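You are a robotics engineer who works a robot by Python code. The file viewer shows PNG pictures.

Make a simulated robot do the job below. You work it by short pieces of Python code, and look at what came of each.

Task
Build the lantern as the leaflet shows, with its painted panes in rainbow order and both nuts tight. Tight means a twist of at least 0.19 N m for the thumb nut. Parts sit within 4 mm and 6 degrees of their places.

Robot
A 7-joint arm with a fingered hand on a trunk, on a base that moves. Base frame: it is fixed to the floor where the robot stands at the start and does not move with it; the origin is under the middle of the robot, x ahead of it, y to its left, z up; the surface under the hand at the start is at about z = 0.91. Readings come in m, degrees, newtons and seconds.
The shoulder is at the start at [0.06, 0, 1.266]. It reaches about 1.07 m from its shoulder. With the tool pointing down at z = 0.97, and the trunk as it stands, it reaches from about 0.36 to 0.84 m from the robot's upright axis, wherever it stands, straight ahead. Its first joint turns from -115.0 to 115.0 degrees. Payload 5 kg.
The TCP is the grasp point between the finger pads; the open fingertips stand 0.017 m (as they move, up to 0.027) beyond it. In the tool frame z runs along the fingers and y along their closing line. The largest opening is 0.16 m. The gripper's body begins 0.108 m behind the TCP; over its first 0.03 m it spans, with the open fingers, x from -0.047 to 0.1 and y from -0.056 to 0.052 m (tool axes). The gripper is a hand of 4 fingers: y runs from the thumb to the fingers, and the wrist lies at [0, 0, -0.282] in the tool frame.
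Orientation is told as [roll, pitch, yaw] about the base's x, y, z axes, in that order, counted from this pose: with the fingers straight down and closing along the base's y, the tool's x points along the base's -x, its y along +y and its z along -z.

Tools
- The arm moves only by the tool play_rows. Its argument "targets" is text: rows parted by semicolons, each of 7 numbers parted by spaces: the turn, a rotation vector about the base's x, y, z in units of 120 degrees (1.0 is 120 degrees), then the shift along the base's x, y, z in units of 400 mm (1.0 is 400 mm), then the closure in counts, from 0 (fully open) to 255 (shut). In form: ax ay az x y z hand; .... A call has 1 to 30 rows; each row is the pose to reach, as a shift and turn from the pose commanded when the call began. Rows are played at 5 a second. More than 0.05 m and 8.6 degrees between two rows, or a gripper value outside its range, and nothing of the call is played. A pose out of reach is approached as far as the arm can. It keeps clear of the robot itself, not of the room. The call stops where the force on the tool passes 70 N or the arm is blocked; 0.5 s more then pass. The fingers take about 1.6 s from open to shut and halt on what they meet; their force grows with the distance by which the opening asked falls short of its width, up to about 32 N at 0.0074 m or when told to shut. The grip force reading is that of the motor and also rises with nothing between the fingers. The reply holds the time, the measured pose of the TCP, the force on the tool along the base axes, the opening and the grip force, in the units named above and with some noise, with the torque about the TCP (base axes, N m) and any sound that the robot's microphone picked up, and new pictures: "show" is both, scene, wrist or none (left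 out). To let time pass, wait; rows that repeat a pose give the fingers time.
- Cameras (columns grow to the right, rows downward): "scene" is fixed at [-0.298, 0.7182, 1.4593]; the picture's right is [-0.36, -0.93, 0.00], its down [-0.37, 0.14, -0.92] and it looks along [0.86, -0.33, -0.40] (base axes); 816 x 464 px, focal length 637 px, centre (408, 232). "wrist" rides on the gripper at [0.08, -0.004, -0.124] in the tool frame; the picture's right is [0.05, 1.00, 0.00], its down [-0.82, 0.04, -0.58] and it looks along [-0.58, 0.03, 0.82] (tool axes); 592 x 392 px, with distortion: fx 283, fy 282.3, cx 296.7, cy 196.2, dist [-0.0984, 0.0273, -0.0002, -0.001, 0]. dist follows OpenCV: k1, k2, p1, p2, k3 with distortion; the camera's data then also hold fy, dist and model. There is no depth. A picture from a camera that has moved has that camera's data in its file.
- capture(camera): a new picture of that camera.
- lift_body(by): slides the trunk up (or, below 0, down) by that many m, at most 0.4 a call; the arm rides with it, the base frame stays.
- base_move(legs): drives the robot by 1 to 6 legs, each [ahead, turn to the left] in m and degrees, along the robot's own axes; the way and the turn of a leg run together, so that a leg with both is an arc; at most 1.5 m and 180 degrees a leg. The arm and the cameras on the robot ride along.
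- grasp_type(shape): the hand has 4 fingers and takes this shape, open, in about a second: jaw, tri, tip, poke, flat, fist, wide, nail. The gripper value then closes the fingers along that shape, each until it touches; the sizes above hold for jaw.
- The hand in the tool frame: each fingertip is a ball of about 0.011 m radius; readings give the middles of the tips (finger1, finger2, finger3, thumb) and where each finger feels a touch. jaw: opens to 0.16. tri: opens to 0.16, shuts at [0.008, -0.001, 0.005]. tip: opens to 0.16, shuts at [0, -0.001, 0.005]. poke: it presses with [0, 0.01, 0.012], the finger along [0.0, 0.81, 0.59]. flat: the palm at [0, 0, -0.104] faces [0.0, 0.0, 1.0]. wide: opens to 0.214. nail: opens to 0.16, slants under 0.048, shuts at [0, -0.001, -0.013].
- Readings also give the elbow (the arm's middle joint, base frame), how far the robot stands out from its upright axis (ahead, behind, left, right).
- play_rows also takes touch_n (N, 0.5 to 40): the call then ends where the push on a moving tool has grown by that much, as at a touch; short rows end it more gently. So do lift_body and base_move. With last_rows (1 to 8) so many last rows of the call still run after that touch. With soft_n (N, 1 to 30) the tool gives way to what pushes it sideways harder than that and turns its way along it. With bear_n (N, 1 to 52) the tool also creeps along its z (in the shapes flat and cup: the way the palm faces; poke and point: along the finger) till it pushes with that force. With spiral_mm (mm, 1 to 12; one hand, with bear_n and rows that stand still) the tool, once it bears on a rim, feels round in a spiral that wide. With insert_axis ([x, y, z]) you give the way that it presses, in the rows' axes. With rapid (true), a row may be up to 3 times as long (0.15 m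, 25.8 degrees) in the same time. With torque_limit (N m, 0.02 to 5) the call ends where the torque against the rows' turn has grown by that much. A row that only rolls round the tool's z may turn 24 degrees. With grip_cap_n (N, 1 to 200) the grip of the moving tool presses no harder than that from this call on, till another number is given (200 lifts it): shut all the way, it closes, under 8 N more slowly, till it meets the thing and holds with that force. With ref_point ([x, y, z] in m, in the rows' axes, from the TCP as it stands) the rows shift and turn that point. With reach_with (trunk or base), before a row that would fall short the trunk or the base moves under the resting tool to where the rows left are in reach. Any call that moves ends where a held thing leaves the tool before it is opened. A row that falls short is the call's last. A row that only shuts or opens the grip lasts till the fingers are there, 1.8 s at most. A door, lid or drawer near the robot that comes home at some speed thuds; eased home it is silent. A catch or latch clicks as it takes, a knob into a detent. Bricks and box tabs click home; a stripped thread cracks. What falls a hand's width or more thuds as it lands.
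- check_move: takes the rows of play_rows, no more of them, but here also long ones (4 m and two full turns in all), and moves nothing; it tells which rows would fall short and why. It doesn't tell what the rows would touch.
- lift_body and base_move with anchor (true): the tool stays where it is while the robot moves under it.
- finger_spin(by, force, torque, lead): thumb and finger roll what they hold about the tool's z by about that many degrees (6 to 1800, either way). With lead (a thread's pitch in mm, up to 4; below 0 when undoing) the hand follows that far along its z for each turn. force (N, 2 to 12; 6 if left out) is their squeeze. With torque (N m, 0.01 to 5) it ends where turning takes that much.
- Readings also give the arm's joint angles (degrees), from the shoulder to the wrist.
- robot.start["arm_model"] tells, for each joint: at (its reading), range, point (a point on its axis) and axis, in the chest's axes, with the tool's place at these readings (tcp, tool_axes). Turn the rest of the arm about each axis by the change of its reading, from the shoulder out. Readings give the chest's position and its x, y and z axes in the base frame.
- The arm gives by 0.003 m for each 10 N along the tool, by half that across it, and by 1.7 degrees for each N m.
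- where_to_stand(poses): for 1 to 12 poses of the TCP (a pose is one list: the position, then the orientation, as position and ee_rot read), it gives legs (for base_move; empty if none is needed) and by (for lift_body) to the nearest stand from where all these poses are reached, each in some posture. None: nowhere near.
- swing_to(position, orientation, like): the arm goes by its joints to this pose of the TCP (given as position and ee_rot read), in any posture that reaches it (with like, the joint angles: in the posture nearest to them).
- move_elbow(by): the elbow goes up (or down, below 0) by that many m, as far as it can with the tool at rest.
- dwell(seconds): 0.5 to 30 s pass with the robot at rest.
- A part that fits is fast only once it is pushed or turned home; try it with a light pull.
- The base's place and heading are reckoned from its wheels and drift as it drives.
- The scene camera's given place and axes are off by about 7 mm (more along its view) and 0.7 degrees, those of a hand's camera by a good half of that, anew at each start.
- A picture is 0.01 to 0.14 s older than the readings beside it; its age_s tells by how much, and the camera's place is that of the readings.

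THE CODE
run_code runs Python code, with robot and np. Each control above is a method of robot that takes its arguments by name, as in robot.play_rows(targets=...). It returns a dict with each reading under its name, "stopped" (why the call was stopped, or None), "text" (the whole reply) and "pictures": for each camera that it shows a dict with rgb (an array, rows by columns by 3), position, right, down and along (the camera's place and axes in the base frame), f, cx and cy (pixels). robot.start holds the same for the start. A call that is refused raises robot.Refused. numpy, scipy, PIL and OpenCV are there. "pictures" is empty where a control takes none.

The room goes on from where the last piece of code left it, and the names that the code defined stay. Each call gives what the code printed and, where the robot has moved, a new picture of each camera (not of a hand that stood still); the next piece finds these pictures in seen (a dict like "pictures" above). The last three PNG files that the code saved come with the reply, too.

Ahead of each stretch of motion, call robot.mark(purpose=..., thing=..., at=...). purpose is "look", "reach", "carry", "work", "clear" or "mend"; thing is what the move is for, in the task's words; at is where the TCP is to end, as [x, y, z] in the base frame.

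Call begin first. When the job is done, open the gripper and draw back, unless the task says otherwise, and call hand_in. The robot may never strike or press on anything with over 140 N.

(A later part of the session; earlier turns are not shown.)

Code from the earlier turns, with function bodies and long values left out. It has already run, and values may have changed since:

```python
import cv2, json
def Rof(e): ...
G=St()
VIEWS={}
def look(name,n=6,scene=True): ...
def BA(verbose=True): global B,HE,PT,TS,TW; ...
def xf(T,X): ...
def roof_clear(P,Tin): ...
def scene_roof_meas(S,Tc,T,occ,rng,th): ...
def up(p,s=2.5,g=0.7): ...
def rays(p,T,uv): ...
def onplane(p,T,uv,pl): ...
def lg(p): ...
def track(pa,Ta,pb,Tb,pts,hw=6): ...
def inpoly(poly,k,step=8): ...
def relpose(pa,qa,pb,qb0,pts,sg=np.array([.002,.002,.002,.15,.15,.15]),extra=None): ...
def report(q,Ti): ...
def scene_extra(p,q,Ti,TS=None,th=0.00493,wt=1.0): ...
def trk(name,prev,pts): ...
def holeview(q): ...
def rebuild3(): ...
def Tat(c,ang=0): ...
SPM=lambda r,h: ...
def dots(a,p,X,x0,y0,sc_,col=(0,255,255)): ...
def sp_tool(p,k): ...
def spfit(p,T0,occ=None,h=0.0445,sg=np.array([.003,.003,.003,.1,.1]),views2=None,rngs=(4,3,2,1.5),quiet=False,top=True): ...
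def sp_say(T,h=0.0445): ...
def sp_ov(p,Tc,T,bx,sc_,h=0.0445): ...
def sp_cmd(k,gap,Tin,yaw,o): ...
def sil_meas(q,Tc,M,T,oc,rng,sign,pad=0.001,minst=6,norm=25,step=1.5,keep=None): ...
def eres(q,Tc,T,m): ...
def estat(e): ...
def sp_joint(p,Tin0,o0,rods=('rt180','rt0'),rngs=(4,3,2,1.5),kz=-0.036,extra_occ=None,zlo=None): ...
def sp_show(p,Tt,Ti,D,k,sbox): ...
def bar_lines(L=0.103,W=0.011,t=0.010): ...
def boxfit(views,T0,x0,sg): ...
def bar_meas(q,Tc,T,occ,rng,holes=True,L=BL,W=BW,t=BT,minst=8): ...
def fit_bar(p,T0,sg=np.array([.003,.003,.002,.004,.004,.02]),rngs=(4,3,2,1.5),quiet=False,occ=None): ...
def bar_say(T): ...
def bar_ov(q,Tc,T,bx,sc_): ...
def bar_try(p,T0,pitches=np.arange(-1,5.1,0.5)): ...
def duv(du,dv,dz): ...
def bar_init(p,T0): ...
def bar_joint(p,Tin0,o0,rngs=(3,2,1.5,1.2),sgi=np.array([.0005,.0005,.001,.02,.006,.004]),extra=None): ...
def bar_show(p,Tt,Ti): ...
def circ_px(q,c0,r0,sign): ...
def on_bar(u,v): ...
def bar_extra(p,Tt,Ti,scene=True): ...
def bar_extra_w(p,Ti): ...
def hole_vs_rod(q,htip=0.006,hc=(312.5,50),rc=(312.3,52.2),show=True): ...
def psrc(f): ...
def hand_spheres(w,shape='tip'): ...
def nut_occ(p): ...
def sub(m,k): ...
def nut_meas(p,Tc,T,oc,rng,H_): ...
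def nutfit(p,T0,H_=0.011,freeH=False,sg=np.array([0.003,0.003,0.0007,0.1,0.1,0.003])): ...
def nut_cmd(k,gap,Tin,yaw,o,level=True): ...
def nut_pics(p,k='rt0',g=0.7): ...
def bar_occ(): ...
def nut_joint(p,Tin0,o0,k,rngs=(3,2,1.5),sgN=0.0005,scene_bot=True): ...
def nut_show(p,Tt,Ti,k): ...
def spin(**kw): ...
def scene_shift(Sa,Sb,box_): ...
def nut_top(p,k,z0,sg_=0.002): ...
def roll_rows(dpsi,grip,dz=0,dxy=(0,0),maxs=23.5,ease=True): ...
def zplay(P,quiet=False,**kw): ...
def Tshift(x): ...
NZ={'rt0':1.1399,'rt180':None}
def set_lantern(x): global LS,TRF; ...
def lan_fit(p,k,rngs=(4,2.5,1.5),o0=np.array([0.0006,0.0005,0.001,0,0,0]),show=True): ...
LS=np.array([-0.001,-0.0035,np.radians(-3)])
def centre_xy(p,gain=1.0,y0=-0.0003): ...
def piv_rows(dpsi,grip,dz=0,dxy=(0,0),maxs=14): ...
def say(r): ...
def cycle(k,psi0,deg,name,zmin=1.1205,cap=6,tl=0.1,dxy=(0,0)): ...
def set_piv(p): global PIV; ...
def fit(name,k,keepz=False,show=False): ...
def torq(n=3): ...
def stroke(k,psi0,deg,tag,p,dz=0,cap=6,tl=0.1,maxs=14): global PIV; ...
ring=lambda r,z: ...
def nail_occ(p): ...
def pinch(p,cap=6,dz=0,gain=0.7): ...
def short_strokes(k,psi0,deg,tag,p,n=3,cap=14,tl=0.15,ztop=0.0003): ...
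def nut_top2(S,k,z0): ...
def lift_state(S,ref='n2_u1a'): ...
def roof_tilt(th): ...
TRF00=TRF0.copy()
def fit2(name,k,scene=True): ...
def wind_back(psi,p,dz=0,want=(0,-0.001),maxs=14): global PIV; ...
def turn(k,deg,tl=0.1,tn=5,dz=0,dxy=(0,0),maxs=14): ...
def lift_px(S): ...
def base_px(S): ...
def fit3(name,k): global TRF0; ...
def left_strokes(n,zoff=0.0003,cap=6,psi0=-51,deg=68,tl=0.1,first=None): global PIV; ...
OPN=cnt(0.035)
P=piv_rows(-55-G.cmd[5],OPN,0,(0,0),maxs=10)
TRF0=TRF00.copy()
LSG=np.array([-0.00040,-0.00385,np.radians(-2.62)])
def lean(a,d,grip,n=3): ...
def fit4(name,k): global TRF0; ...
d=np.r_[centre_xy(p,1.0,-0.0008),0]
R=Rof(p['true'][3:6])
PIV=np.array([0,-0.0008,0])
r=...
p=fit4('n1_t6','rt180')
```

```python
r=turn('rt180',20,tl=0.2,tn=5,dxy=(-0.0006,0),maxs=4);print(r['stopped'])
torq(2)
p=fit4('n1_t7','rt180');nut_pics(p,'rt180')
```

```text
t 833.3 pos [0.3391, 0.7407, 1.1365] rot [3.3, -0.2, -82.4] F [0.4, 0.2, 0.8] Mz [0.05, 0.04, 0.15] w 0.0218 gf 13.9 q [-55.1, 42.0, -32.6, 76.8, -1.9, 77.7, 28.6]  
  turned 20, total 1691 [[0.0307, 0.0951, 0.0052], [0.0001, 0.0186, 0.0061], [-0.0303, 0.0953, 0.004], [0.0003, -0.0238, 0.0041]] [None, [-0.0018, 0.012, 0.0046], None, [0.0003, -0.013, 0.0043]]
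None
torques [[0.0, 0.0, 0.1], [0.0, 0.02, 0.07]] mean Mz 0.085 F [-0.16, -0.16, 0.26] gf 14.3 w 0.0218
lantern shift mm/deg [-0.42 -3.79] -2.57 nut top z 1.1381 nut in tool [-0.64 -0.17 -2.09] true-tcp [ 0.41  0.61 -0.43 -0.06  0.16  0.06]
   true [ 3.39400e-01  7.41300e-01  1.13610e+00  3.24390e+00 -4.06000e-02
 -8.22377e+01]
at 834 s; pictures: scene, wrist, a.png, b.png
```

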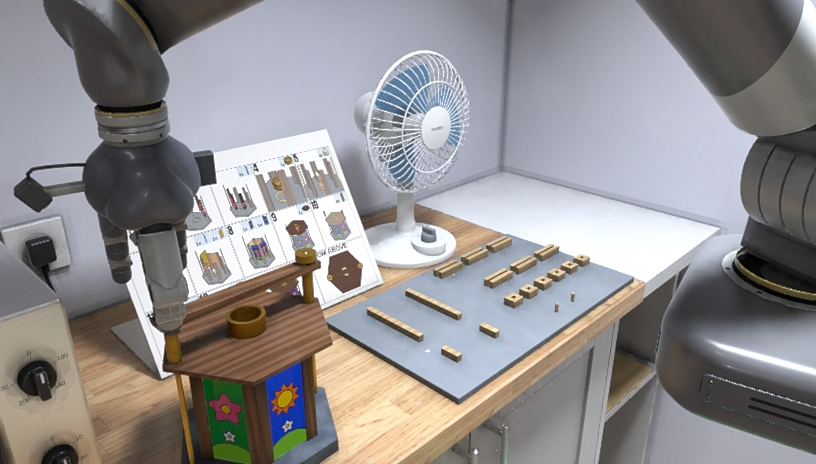

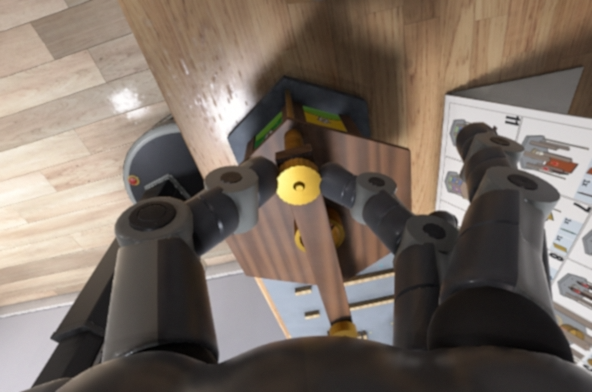

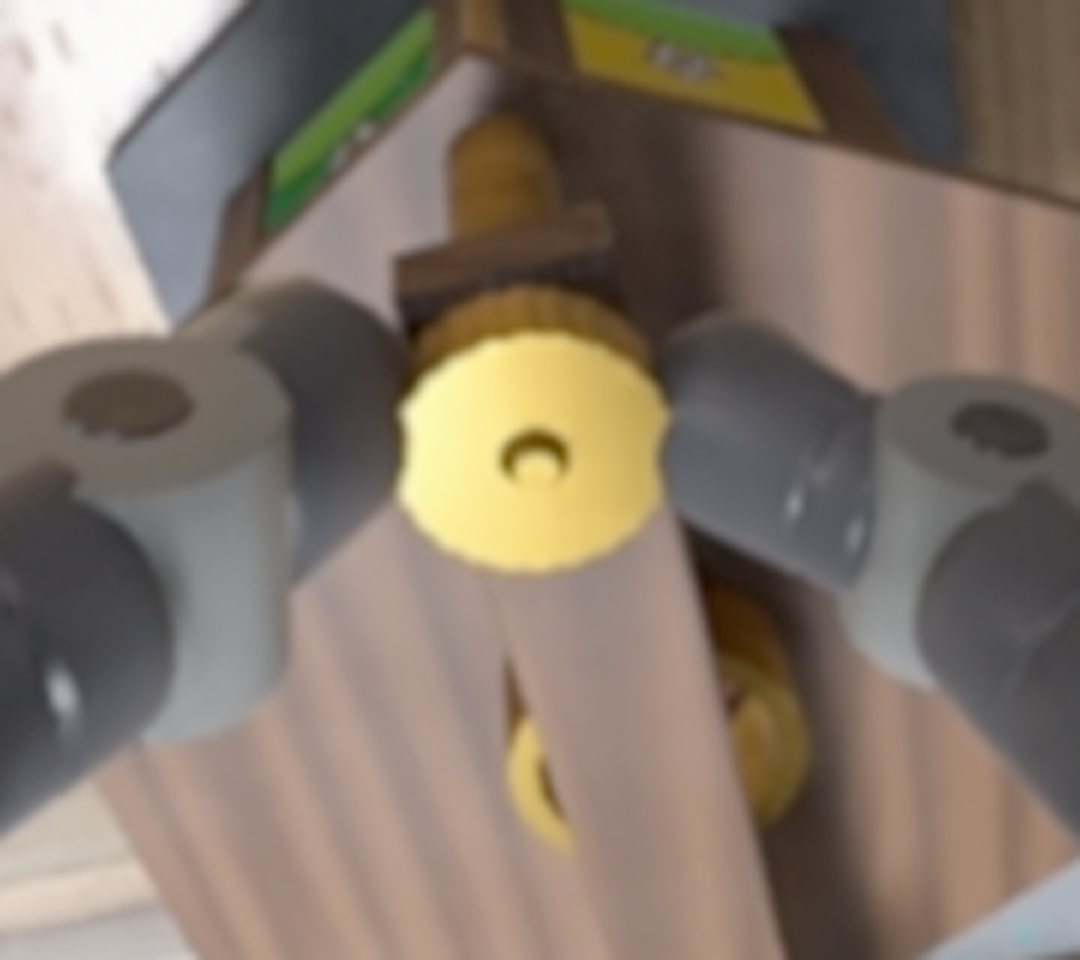

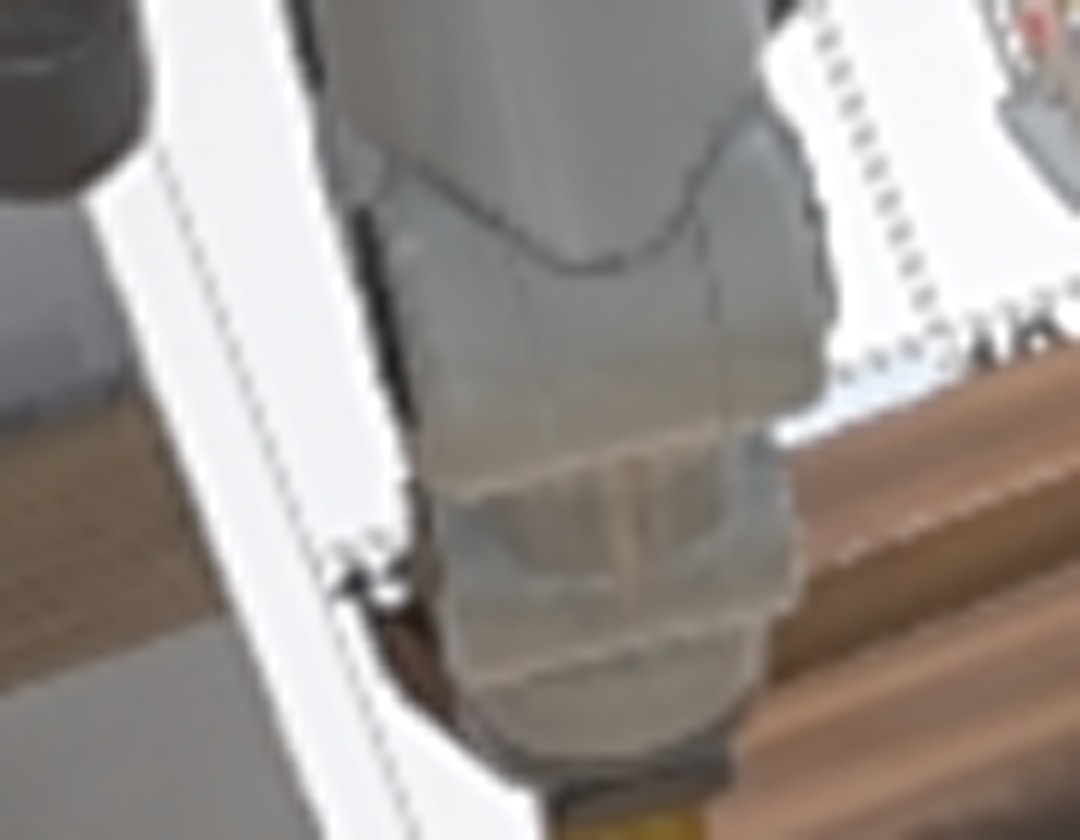

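```python
from scipy.ndimage import map_coordinates
import matplotlib
def projT(p,X):
    # X in tool frame -> pixel
    Xc=xf(np.linalg.inv(HE),X);x=Xc[:,0]/Xc[:,2];y=Xc[:,1]/Xc[:,2];r2=x*x+y*y
    k=1-0.0984*r2+0.0273*r2*r2
    return np.c_[283*(x*k+2*-0.0002*x*y-0.001*(r2+2*x*x))+296.7,282.3*(y*k-0.0002*(r2+2*y*y)+2*-0.001*x*y)+196.2]
def knurl(name,show=None):
    p=VIEWS[name];R=Rof(p['true'][3:6]);g=p['rgb'].astype(float)[...,0]-p['rgb'].astype(float)[...,2]*0.5
    an=np.radians(np.arange(0,360,1.0));rr=np.linspace(0.0115,0.0145,25)
    I=[]
    for r_ in rr:
        X=(R.T@np.c_[r_*np.cos(an),r_*np.sin(an),0*an].T).T+p['nut'];uv=projT(p,X);I.append(map_coordinates(g,[uv[:,1],uv[:,0]],order=3))
    I=np.array(I);s=I.mean(0)
    xt=(R.T@np.c_[np.cos(an),np.sin(an),0*an].T).T[:,0]
    w=np.clip((np.abs(xt)-0.55)/0.25,0,1)
    from scipy.ndimage import gaussian_filter1d as gf
    s=(s-gf(s,7,mode='wrap'))*w
    F=np.fft.rfft(s);return F,I,s
for nm in ['n1_t0','n1_t1','n1_t2','n1_t3','n1_t4','n1_t5','n1_t6','n1_t7']:
    F,I,s=knurl(nm);A=np.abs(F[14:50]);i=np.argsort(-A)[:4]+14
    print(nm,'psi %.1f'%VIEWS[nm]['true'][5],[(int(j),int(abs(F[j])),round(-np.degrees(np.angle(F[j]))/j,1)) for j in i])
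```

```text
Traceback (most recent call last):
  File "code355", line 2, in <module>
    import matplotlib
ModuleNotFoundError: No module named 'matplotlib'
at 834 s; pictures: none, as the robot has not moved
```

```python
from scipy.ndimage import map_coordinates, gaussian_filter1d as gf1
def projT(p,X):
    Xc=xf(np.linalg.inv(HE),X);x=Xc[:,0]/Xc[:,2];y=Xc[:,1]/Xc[:,2];r2=x*x+y*y
    k=1-0.0984*r2+0.0273*r2*r2
    return np.c_[283*(x*k+2*-0.0002*x*y-0.001*(r2+2*x*x))+296.7,282.3*(y*k-0.0002*(r2+2*y*y)+2*-0.001*x*y)+196.2]
def knurl(name):
    p=VIEWS[name];R=Rof(p['true'][3:6]);g=p['rgb'].astype(float)[...,0]-p['rgb'].astype(float)[...,2]*0.5
    an=np.radians(np.arange(0,360,1.0));rr=np.linspace(0.0115,0.0145,25)
    I=[]
    for r_ in rr:
        X=(R.T@np.c_[r_*np.cos(an),r_*np.sin(an),0*an].T).T+p['nut'];uv=projT(p,X);I.append(map_coordinates(g,[uv[:,1],uv[:,0]],order=3))
    I=np.array(I);s=I.mean(0)
    xt=(R.T@np.c_[np.cos(an),np.sin(an),0*an].T).T[:,0]
    w=np.clip((np.abs(xt)-0.55)/0.25,0,1)
    s=(s-gf1(s,7,mode='wrap'))*w
    F=np.fft.rfft(s);return F,I,s
for nm in ['n1_t0','n1_t1','n1_t2','n1_t3','n1_t4','n1_t5','n1_t6','n1_t7']:
    F,I,s=knurl(nm);A=np.abs(F[14:50]);i=np.argsort(-A)[:4]+14
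    print(nm,'psi %.1f'%VIEWS[nm]['true'][5],[(int(j),int(abs(F[j])),round(-np.degrees(np.angle(F[j]))/j,1)) for j in i])
```

```text
n1_t0 psi -53.7 [(18, 86, np.float64(5.8)), (24, 73, np.float64(-0.2)), (20, 67, np.float64(0.5)), (26, 61, np.float64(-3.6))]
n1_t1 psi -53.9 [(18, 64, np.float64(7.4)), (20, 63, np.float64(2.0)), (23, 53, np.float64(2.7)), (25, 53, np.float64(-3.3))]
n1_t2 psi -87.7 [(14, 420, np.float64(2.4)), (18, 324, np.float64(-7.8)), (22, 296, np.float64(3.0)), (15, 223, np.float64(9.6))]
n1_t3 psi -87.7 [(24, 281, np.float64(-4.0)), (26, 207, np.float64(3.3)), (22, 136, np.float64(3.6)), (14, 96, np.float64(9.7))]
n1_t4 psi -54.7 [(23, 72, np.float64(-2.0)), (24, 71, np.float64(-3.5)), (21, 67, np.float64(2.2)), (26, 41, np.float64(6.3))]
n1_t5 psi -54.8 [(23, 72, np.float64(-3.4)), (25, 70, np.float64(7.0)), (15, 57, np.float64(7.2)), (27, 42, np.float64(2.2))]
n1_t6 psi -62.8 [(24, 105, np.float64(3.2)), (26, 78, np.float64(-1.4)), (20, 59, np.float64(4.9)), (18, 43, np.float64(-9.0))]
n1_t7 psi -82.2 [(24, 216, np.float64(-0.4)), (26, 139, np.float64(-6.3)), (22, 108, np.float64(7.0)), (30, 60, np.float64(-0.9))]
at 834 s; pictures: none, as the robot has not moved
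```

```python
def phase(nm):
    F=knurl(nm)[0][24];return round(float(-np.degrees(np.angle(F))/24),1),int(abs(F))
VN=[8]
def tip_stroke(k,psi0,deg,tl=0.26,cap=14,dxy=(0,0),zwant=-0.0015,maxs=5.5):
    global PIV
    tag=('n1' if k=='rt180' else 'n0')+'_t%d'%VN[0];VN[0]+=1
    PIV=np.array([0,-0.0008,0])
    if G.grip>230: r=zplay([np.r_[G.cmd,OPN]],quiet=True)
    if abs(psi0-G.cmd[5])>0.5:
        r=zplay(piv_rows(psi0-G.cmd[5],OPN,0,(0,0),maxs=11),quiet=True,touch_n=3.5);say(r)
        if r['stopped']: return r,None
    p=fit4(tag+'a',k);print('   knurl',phase(tag+'a'))
    e=p['nut'][:2]-[0,-0.0008]
    if np.linalg.norm(e)>0.003: print('CHECK');return G.last,p
    q=G.cmd.copy()
    if np.linalg.norm(e)>0.001: q[:2]+=(Rof([0,0,q[5]])@np.r_[0.6*e,0])[:2]
    dz=(NZ[k]+zwant)-p['true'][2]
    if abs(dz)>0.0008: q[2]+=0.6*dz
    moved=np.linalg.norm(q-G.cmd)>0
    r=zplay([np.r_[q,255]]*(3 if moved else 1),quiet=True,grip_cap_n=cap)
    if r['grip_width']>0.0245: r=zplay([np.r_[q,255]],quiet=True)
    say(r);print('   ',r['fingertips'][1],r['fingertips'][3],r.get('touch'))
    if r['grip_width']>0.0245 or np.linalg.norm(r['force'])>3.5: print('CHECK');return r,p
    r=turn(k,deg,tl=tl,tn=5,dxy=dxy,maxs=maxs);print(r['stopped'])
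    p=fit4(tag+'c',k);print('   knurl',phase(tag+'c'));return r,p
r,p=tip_stroke('rt180',-52,40,dxy=(-0.0004,0))
torq(2);lift_state(p['S'],'n1_t4');nut_pics(p,'rt180')
```

```text
t 837.2 pos [0.3378, 0.7396, 1.1352] rot [3.3, -0.3, -51.7] F [0.9, 0.4, -0.8] Mz [-0.02, -0.02, 0.02] w 0.0353 gf 0.0 q [-51.3, 39.4, -26.2, 78.7, -4.5, 74.1, 1.1]  
lantern shift mm/deg [-0.5  -3.68] -2.49 nut top z 1.1373 nut in tool [-0.88  0.46 -1.35] true-tcp [ 0.39  1.54  0.7   0.03 -0.08  0.06]
   true [  0.3382   0.7411   1.1359   3.3253  -0.3768 -51.6366]
   knurl (4.9, 32)
  t 839.1 pos [0.3397, 0.7391, 1.1341] rot [3.3, -0.3, -51.9] F [-1.4, -0.9, -0.3] Mz [-0.02, 0.04, -0.07] w 0.0219 gf 13.5 q [-51.2, 39.5, -26.3, 78.7, -4.4, 74.2, 1.3]  
    [0.0006, 0.0177, 0.0059] [-0.0001, -0.0241, 0.0039] [None, [0.0022, 0.0124, 0.0054], None, [-0.0018, -0.0148, 0.0042]]
  t 841.4 pos [0.3392, 0.7397, 1.1388] rot [3.4, 0.0, -85.3] F [0.7, 0.9, 2.1] Mz [-0.03, -0.06, 0.0] w 0.0195 gf 13.6 q [-55.7, 42.2, -33.9, 76.4, -1.4, 78.5, 30.8] stopped in row 9: the force on the tool changed by as much as was aske 
  turned 33, total 1725 [[0.0297, 0.0933, 0.004], [0.0004, 0.0161, 0.0046], [-0.0307, 0.0953, 0.0045], [-0.0008, -0.0201, 0.0027]] [None, [0.0003, 0.011, 0.0051], None, [-0.0004, -0.0136, 0.0031]]
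stopped in row 9: the force on the tool changed by as much as was asked; the commanded pose now lies on the row's line, as far along as the tool got
lantern shift mm/deg [-0.46 -3.64] -2.68 nut top z 1.1379 nut in tool [-0.52 -0.48  1.65] true-tcp [ 0.47  1.7   0.76 -0.06  0.07  0.04]
   true [ 3.39700e-01  7.41400e-01  1.13960e+00  3.34320e+00  6.59000e-02
 -8.52579e+01]
   knurl (-0.7, 136)
torques [[-0.06, -0.03, -0.04], [0.0, -0.03, 0.01]] mean Mz -0.015 F [-0.07, 0.16, 4.58] gf 13.5 w 0.0193
[('roofL', [-0.01, -0.01]), ('chim', [0.0, 0.01]), ('roofR', [0.04, -0.0]), ('flower', [-0.01, -0.12]), ('sun', [-0.0, 0.02]), ('baseR', [0.01, 0.01])]
at 842 s; pictures: scene, wrist, a.png, b.png
```

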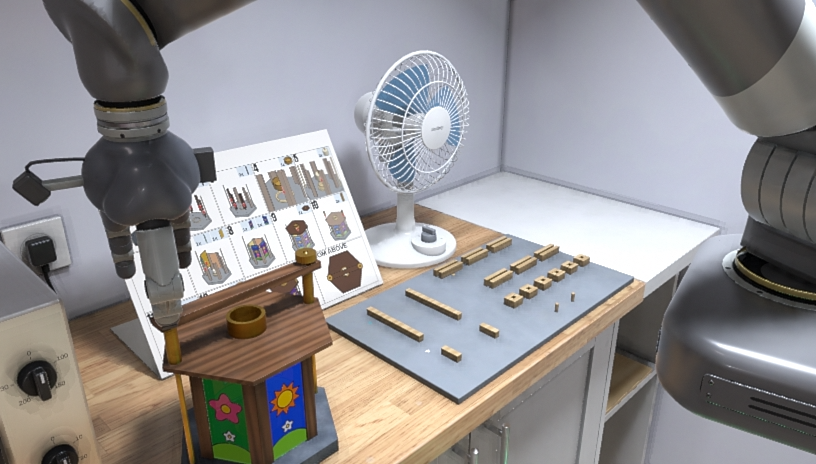

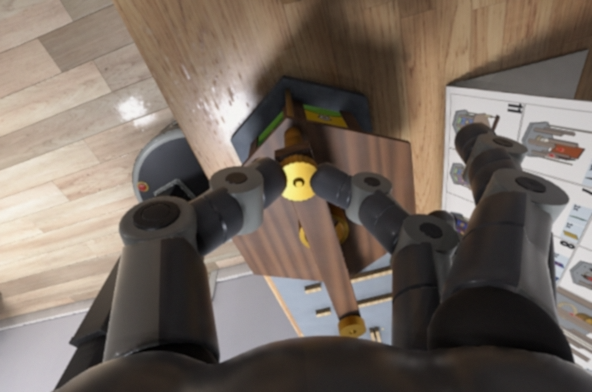

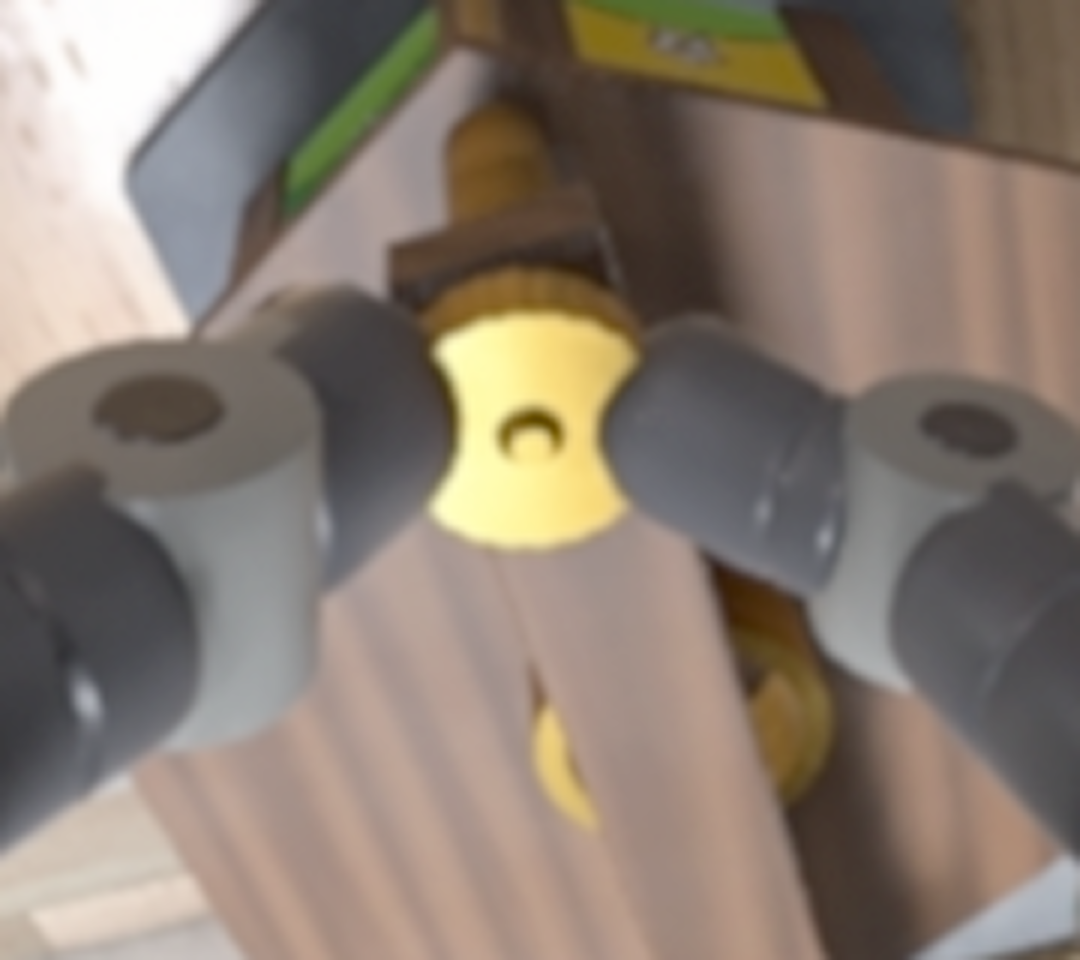

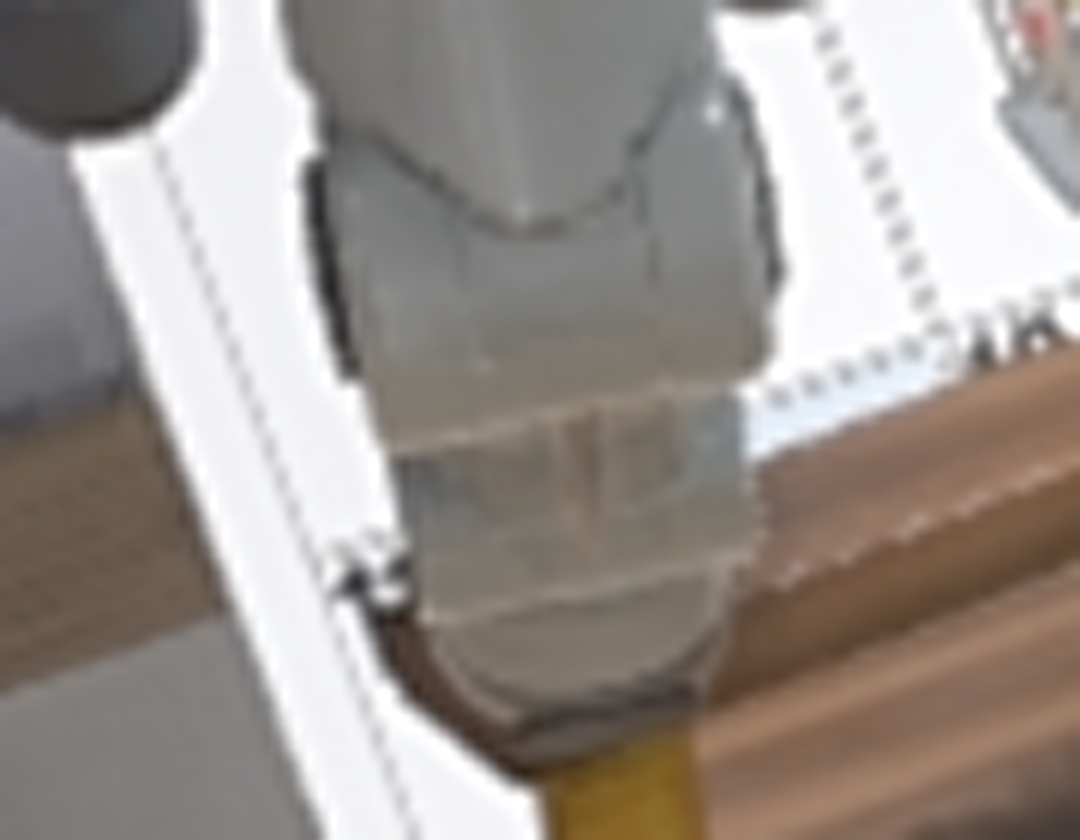

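```python
P,kw,r=G.log[-1];ps=r['ee_rot'][2]
G.cmd=np.array([np.interp(-ps,-P[:,5],P[:,i]) for i in range(6)]);print(G.cmd)
PIV=np.array([0,-0.0008,0])
r=zplay([np.r_[G.cmd,OPN]],quiet=True);say(r)
r=zplay(piv_rows(-53-G.cmd[5],OPN,0,(0,0),maxs=11),quiet=True,touch_n=3.5);say(r)
p=fit4('n1_t9a','rt180');print(phase('n1_t9a'),G.cmd)
```

```text
[  0.33893162   0.7400171    1.1353       0.           0.
 -85.3       ]
  t 843.8 pos [0.3394, 0.7393, 1.1372] rot [3.2, 0.0, -85.5] F [0.3, 0.1, -0.2] Mz [-0.01, 0.01, 0.0] w 0.0343 gf 0.1 q [-55.7, 42.2, -33.9, 76.6, -1.3, 78.3, 30.7]  
  t 845.1 pos [0.3384, 0.7399, 1.1365] rot [3.5, -0.3, -52.8] F [-0.6, -0.7, 0.9] Mz [-0.02, -0.01, 0.02] w 0.0348 gf 0.1 q [-50.5, 39.3, -25.2, 78.3, -5.4, 74.4, 2.7]  
lantern shift mm/deg [-0.47 -3.71] -2.46 nut top z 1.1373 nut in tool [-0.31 -1.06  0.52] true-tcp [ 1.23  1.61  1.35  0.02 -0.12  0.06]
   true [  0.3396   0.7415   1.1379   3.5156  -0.4158 -52.736 ]
(0.0, 35) [  0.33877322   0.74043301   1.1353       0.           0.
 -53.        ]
at 845 s; pictures: scene, wrist
```

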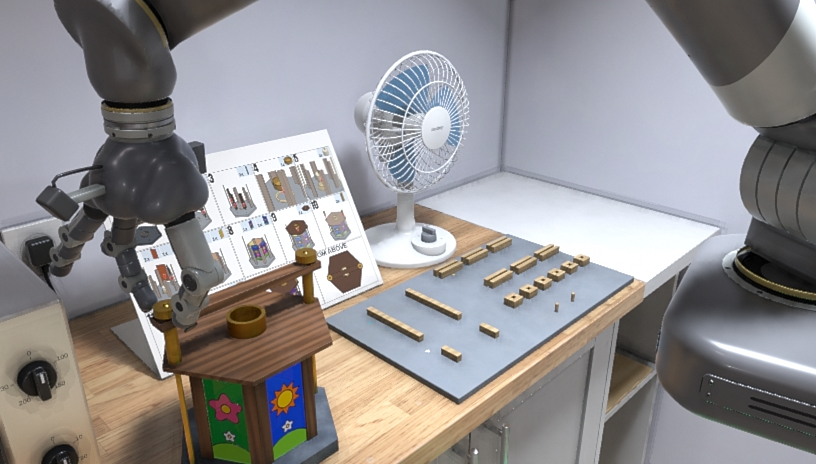

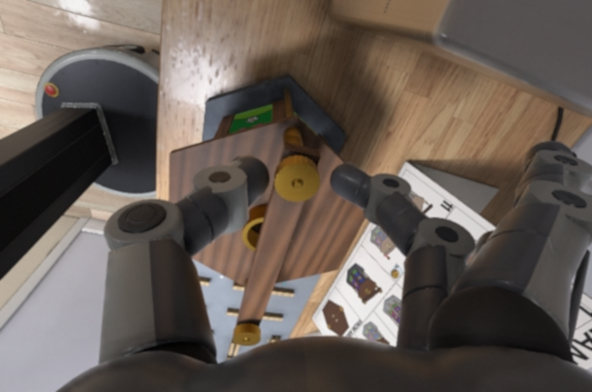

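```python
q=G.cmd.copy();q[2]-=0.0022
r=zplay([np.r_[(G.cmd+q)/2,OPN],np.r_[q,OPN],np.r_[q,OPN],np.r_[q,255]],quiet=True,grip_cap_n=14);say(r)
print(r['fingertips'],r.get('touch'))
p=fit4('n1_t9b','rt180');print(phase('n1_t9b'));nut_pics(p,'rt180')
```

```text
t 847.3 pos [0.339, 0.7405, 1.1359] rot [3.3, -0.2, -53.2] F [-1.4, -2.7, 20.4] Mz [0.01, 0.51, 0.14] w 0.02 gf 10.2 q [-50.5, 39.4, -25.2, 78.3, -5.3, 74.3, 2.8]  
[[0.0301, 0.1128, -0.0055], [-0.0002, 0.0154, 0.0044], [-0.0296, 0.1137, -0.0054], [0.0004, -0.0221, 0.0029]] None
lantern shift mm/deg [-0.53 -3.58] -2.72 nut top z 1.1373 nut in tool [-0.58 -1.18 -0.58] true-tcp [ 0.94  1.63  0.88  0.08 -0.09  0.07]
   true [  0.3399   0.7421   1.1368   3.3836  -0.286  -53.1293]
(7.1, 13)
at 847 s; pictures: scene, wrist, a.png, b.png
```

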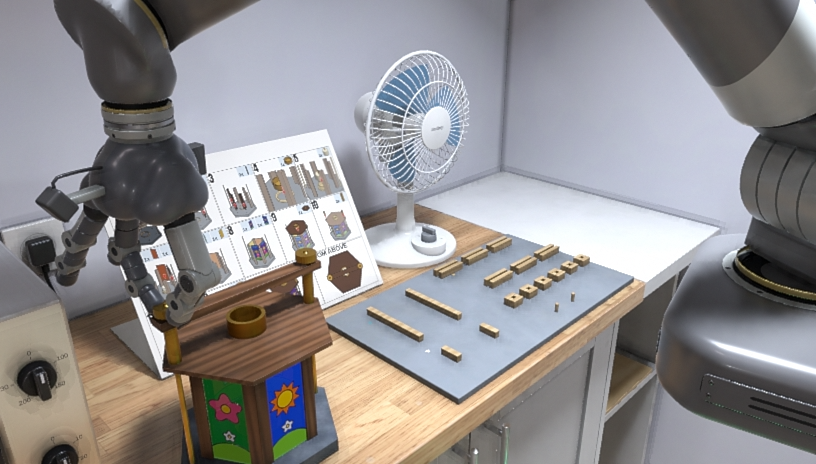

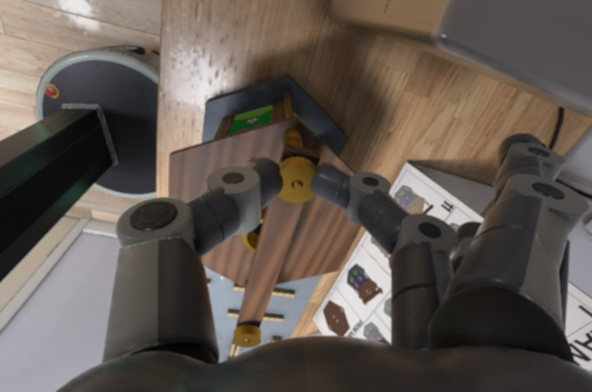

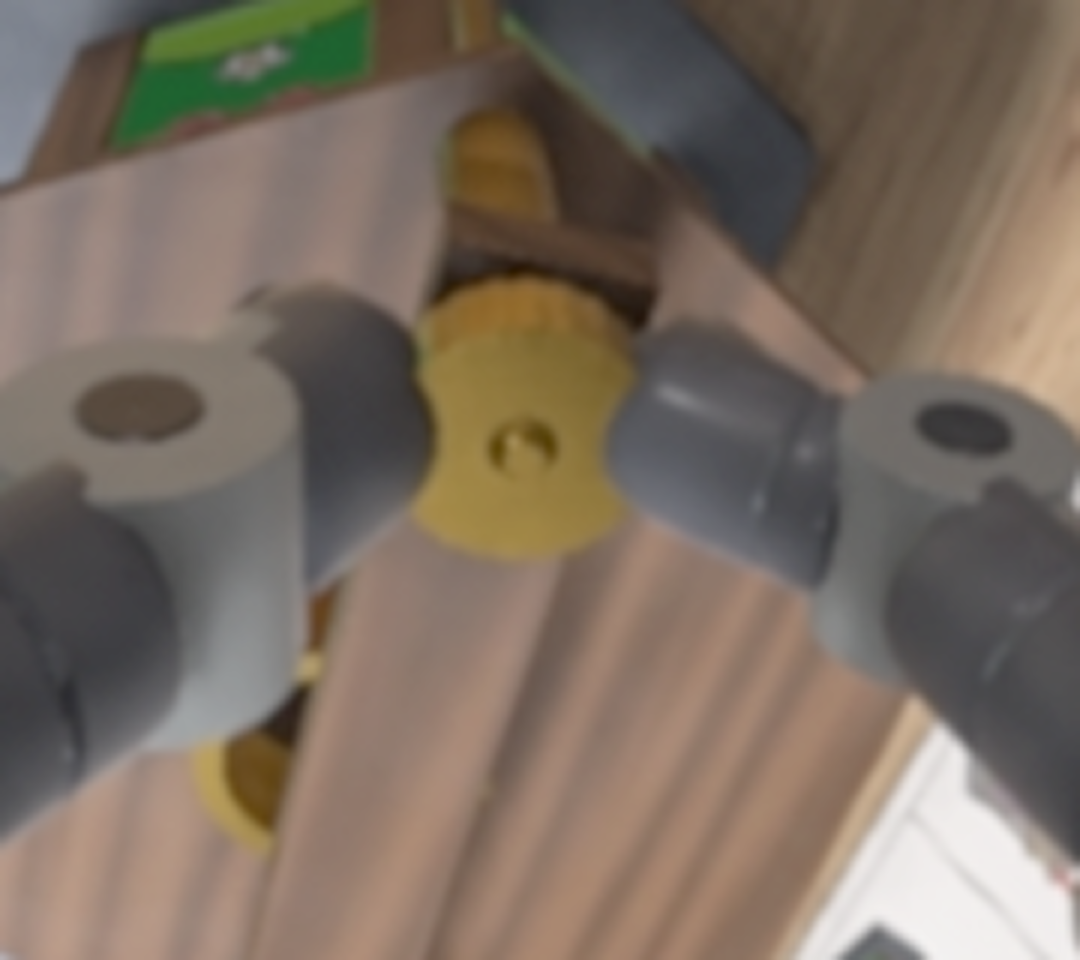

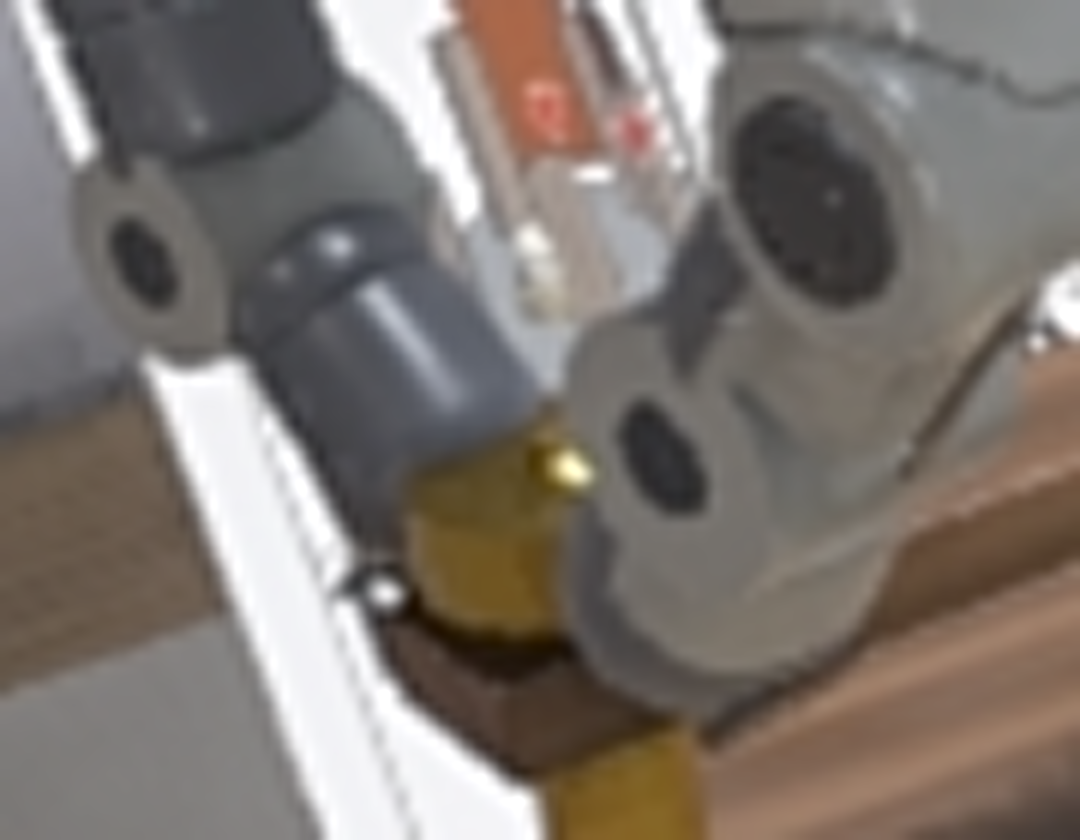

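```python
print(G.last['text'])
for i in range(2):
    r=robot.dwell(seconds=0.5);G.last=r;say(r);print(r['mean force'],r['fingertips'],r.get('touch'))
p=fit4('n1_t9c','rt180');print(phase('n1_t9c'));lift_state(p['S'],'n1_t4');nut_pics(p,'rt180')
```

```text
time: 847.3
position: [0.339, 0.7405, 1.1359]
ee_rot: [3.3, -0.2, -53.2]
force: [-1.4, -2.7, 20.4]
mean force: [-0.12, 0.15, 1.24]
torque: [0.01, 0.51, 0.14]
grip_width: 0.02
finger_force: 10.2
shape: tip
fingertips: [[0.0301, 0.1128, -0.0055], [-0.0002, 0.0154, 0.0044], [-0.0296, 0.1137, -0.0054], [0.0004, -0.0221, 0.0029]]
joint angles: [-50.5, 39.4, -25.2, 78.3, -5.3, 74.3, 2.8]
elbow: [0.1489, 0.4025, 1.5443]
joints allow a turn about the tool's z of: [250.0, -200.0]
trunk travel left (down, up): [-0.875, 0.115]
robot x, y, heading: [0.063, 0.0944, 36.5]
stands out: [0.73, 0.302, 0.466, 0.345]
chest position: [0.0669, 0.0941, 1.2661]
chest axes: [[0.8048, 0.5936, -0.0001], [-0.5936, 0.8048, -0.0002], [0.0, 0.0002, 1.0]]
  t 847.8 pos [0.3388, 0.7401, 1.1361] rot [3.3, -0.2, -53.2] F [0.8, 1.7, 1.5] Mz [0.0, -0.02, 0.0] w 0.0185 gf 13.2 q [-50.5, 39.4, -25.2, 78.3, -5.3, 74.3, 2.9]  
[-0.36, 0.6, 4.06] [[0.0296, 0.1013, 0.002], [-0.0002, 0.0154, 0.0044], [-0.0294, 0.1013, 0.002], [-0.0002, -0.021, 0.0038]] [None, [-0.0004, 0.0094, 0.0046], None, [0.0, -0.014, 0.003]]
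  t 848.3 pos [0.3393, 0.7405, 1.1356] rot [3.3, -0.2, -53.2] F [1.1, 1.5, 1.0] Mz [0.06, -0.07, 0.03] w 0.017 gf 13.9 q [-50.5, 39.4, -25.2, 78.2, -5.3, 74.4, 2.9]  
[-0.12, 0.05, 5.77] [[0.0295, 0.0952, 0.0043], [-0.0002, 0.0154, 0.0044], [-0.0301, 0.0944, 0.0041], [-0.0002, -0.0201, 0.0026]] [None, [-0.0001, 0.0098, 0.0051], None, [0.0005, -0.0127, 0.0033]]
lantern shift mm/deg [-0.51 -3.69] -2.7 nut top z 1.1373 nut in tool [-0.36 -0.92 -0.18] true-tcp [ 0.53  1.16  1.54  0.07 -0.09  0.06]
   true [  0.3398   0.7417   1.1371   3.3719  -0.2876 -53.141 ]
(2.7, 39)
[('roofL', [0.05, 0.01]), ('chim', [0.04, 0.02]), ('roofR', [0.07, -0.01]), ('flower', [0.05, -0.15]), ('sun', [0.03, -0.03]), ('baseR', [0.02, 0.0])]
at 848 s; pictures: scene, wrist, a.png, b.png
```

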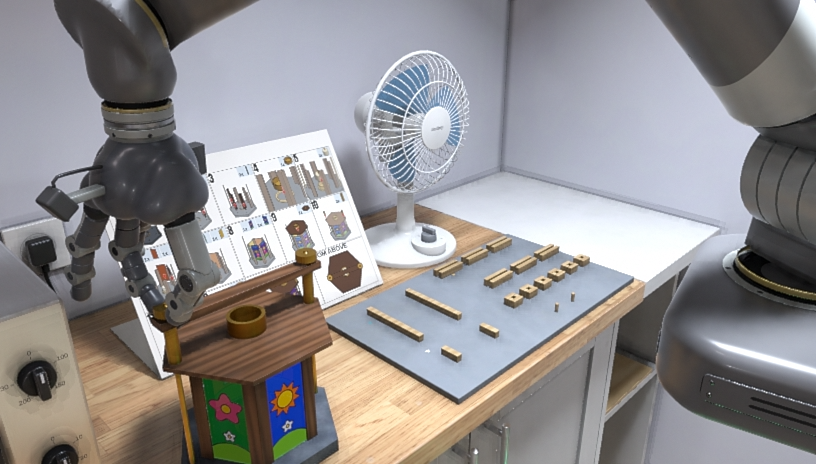

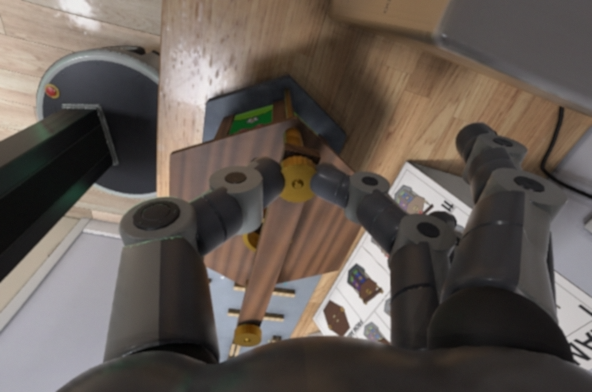

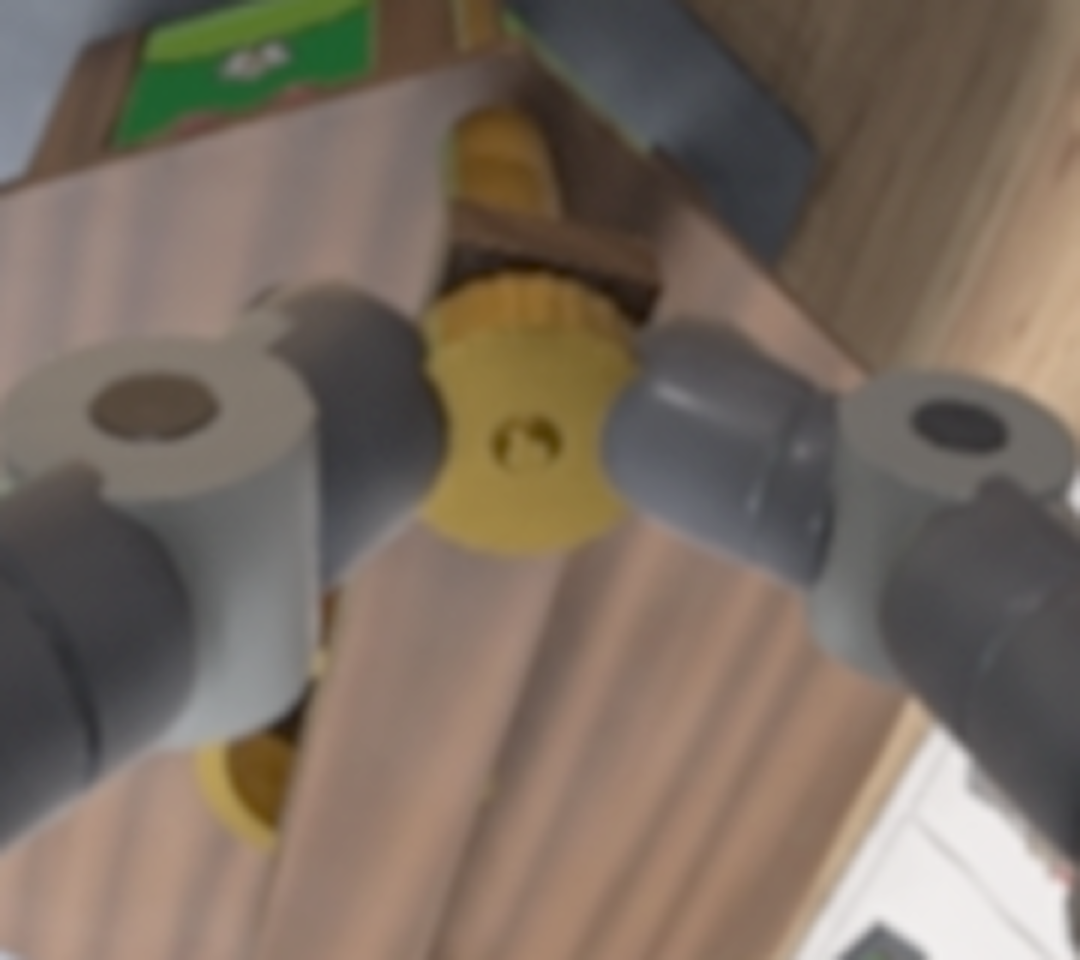

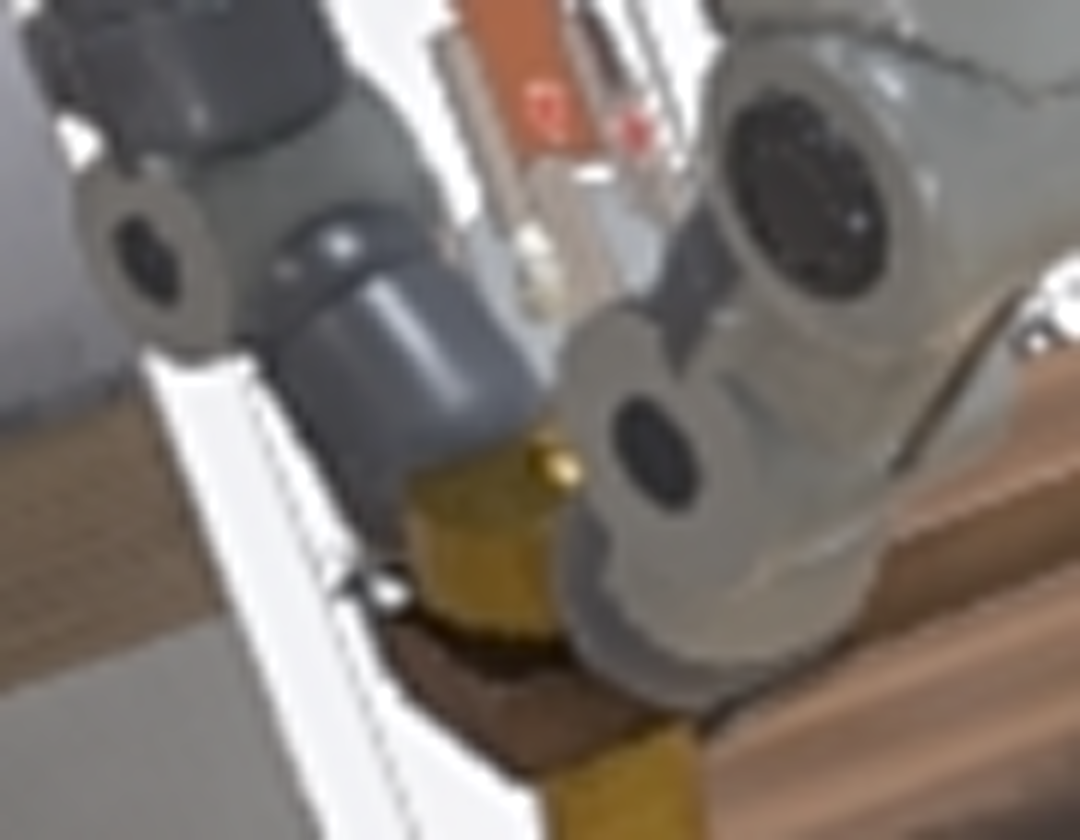

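```python
def knurl_side(name):
    p=VIEWS[name];R=Rof(p['true'][3:6]);g=p['rgb'].astype(float)[...,:2].sum(-1)
    c=np.degrees(np.arctan2(R[1,0],R[0,0]))  # tool x in the base: the side that faces the camera
    an=np.radians(c+np.arange(-40,40.1,1.0));I=[]
    for z in np.linspace(-0.002,-0.007,8):
        X=(R.T@np.c_[0.0128*np.cos(an),0.0128*np.sin(an),0*an+z].T).T+p['nut'];uv=projT(p,X);I.append(map_coordinates(g,[uv[:,1],uv[:,0]],order=3))
    I=np.array(I);s=np.log(I.mean(0));s=(s-gf1(s,7,mode='nearest'))*np.hanning(len(s)+10)[5:-5]
    F=(s*np.exp(-24j*an)).sum();return round(float(-np.degrees(np.angle(F))/24),1),round(float(abs(F)),2),I
ims=[]
for nm in ['n1_t0','n1_t1','n1_t2','n1_t3','n1_t4','n1_t5','n1_t6','n1_t7','n1_t8a','n1_t8c','n1_t9a','n1_t9b','n1_t9c']:
    a,b,I=knurl_side(nm);print(nm,'psi %.1f'%VIEWS[nm]['true'][5],'side',a,b,'top',phase(nm))
    c=VIEWS[nm]['rgb'][150:215,262:337];ims.append(cv2.resize((255*(c/255.)**0.7).astype(np.uint8),None,fx=5,fy=5,interpolation=cv2.INTER_CUBIC))
ims+= [ims[0]*0]*2
from PIL import Image
Image.fromarray(np.vstack([np.hstack(ims[i:i+5]) for i in (0,5,10)])).save('a.png')
```

```text
n1_t0 psi -53.7 side 1.7 0.59 top (-0.2, 73)
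n1_t1 psi -53.9 side 4.2 0.63 top (2.0, 41)
n1_t2 psi -87.7 side -1.6 0.8 top (-4.3, 161)
n1_t3 psi -87.7 side -1.5 0.86 top (-4.0, 281)
n1_t4 psi -54.7 side -0.5 0.7 top (-3.5, 71)
n1_t5 psi -54.8 side -1.0 0.63 top (-1.2, 28)
n1_t6 psi -62.8 side 6.8 0.56 top (3.2, 105)
n1_t7 psi -82.2 side 3.0 0.84 top (-0.4, 216)
n1_t8a psi -51.6 side 3.2 0.69 top (4.9, 32)
n1_t8c psi -85.3 side 1.2 0.72 top (-0.7, 136)
n1_t9a psi -52.7 side 1.3 0.67 top (0.0, 35)
n1_t9b psi -53.1 side -7.0 0.57 top (7.1, 13)
n1_t9c psi -53.1 side 3.8 0.79 top (2.7, 39)
at 848 s; pictures: a.png
```

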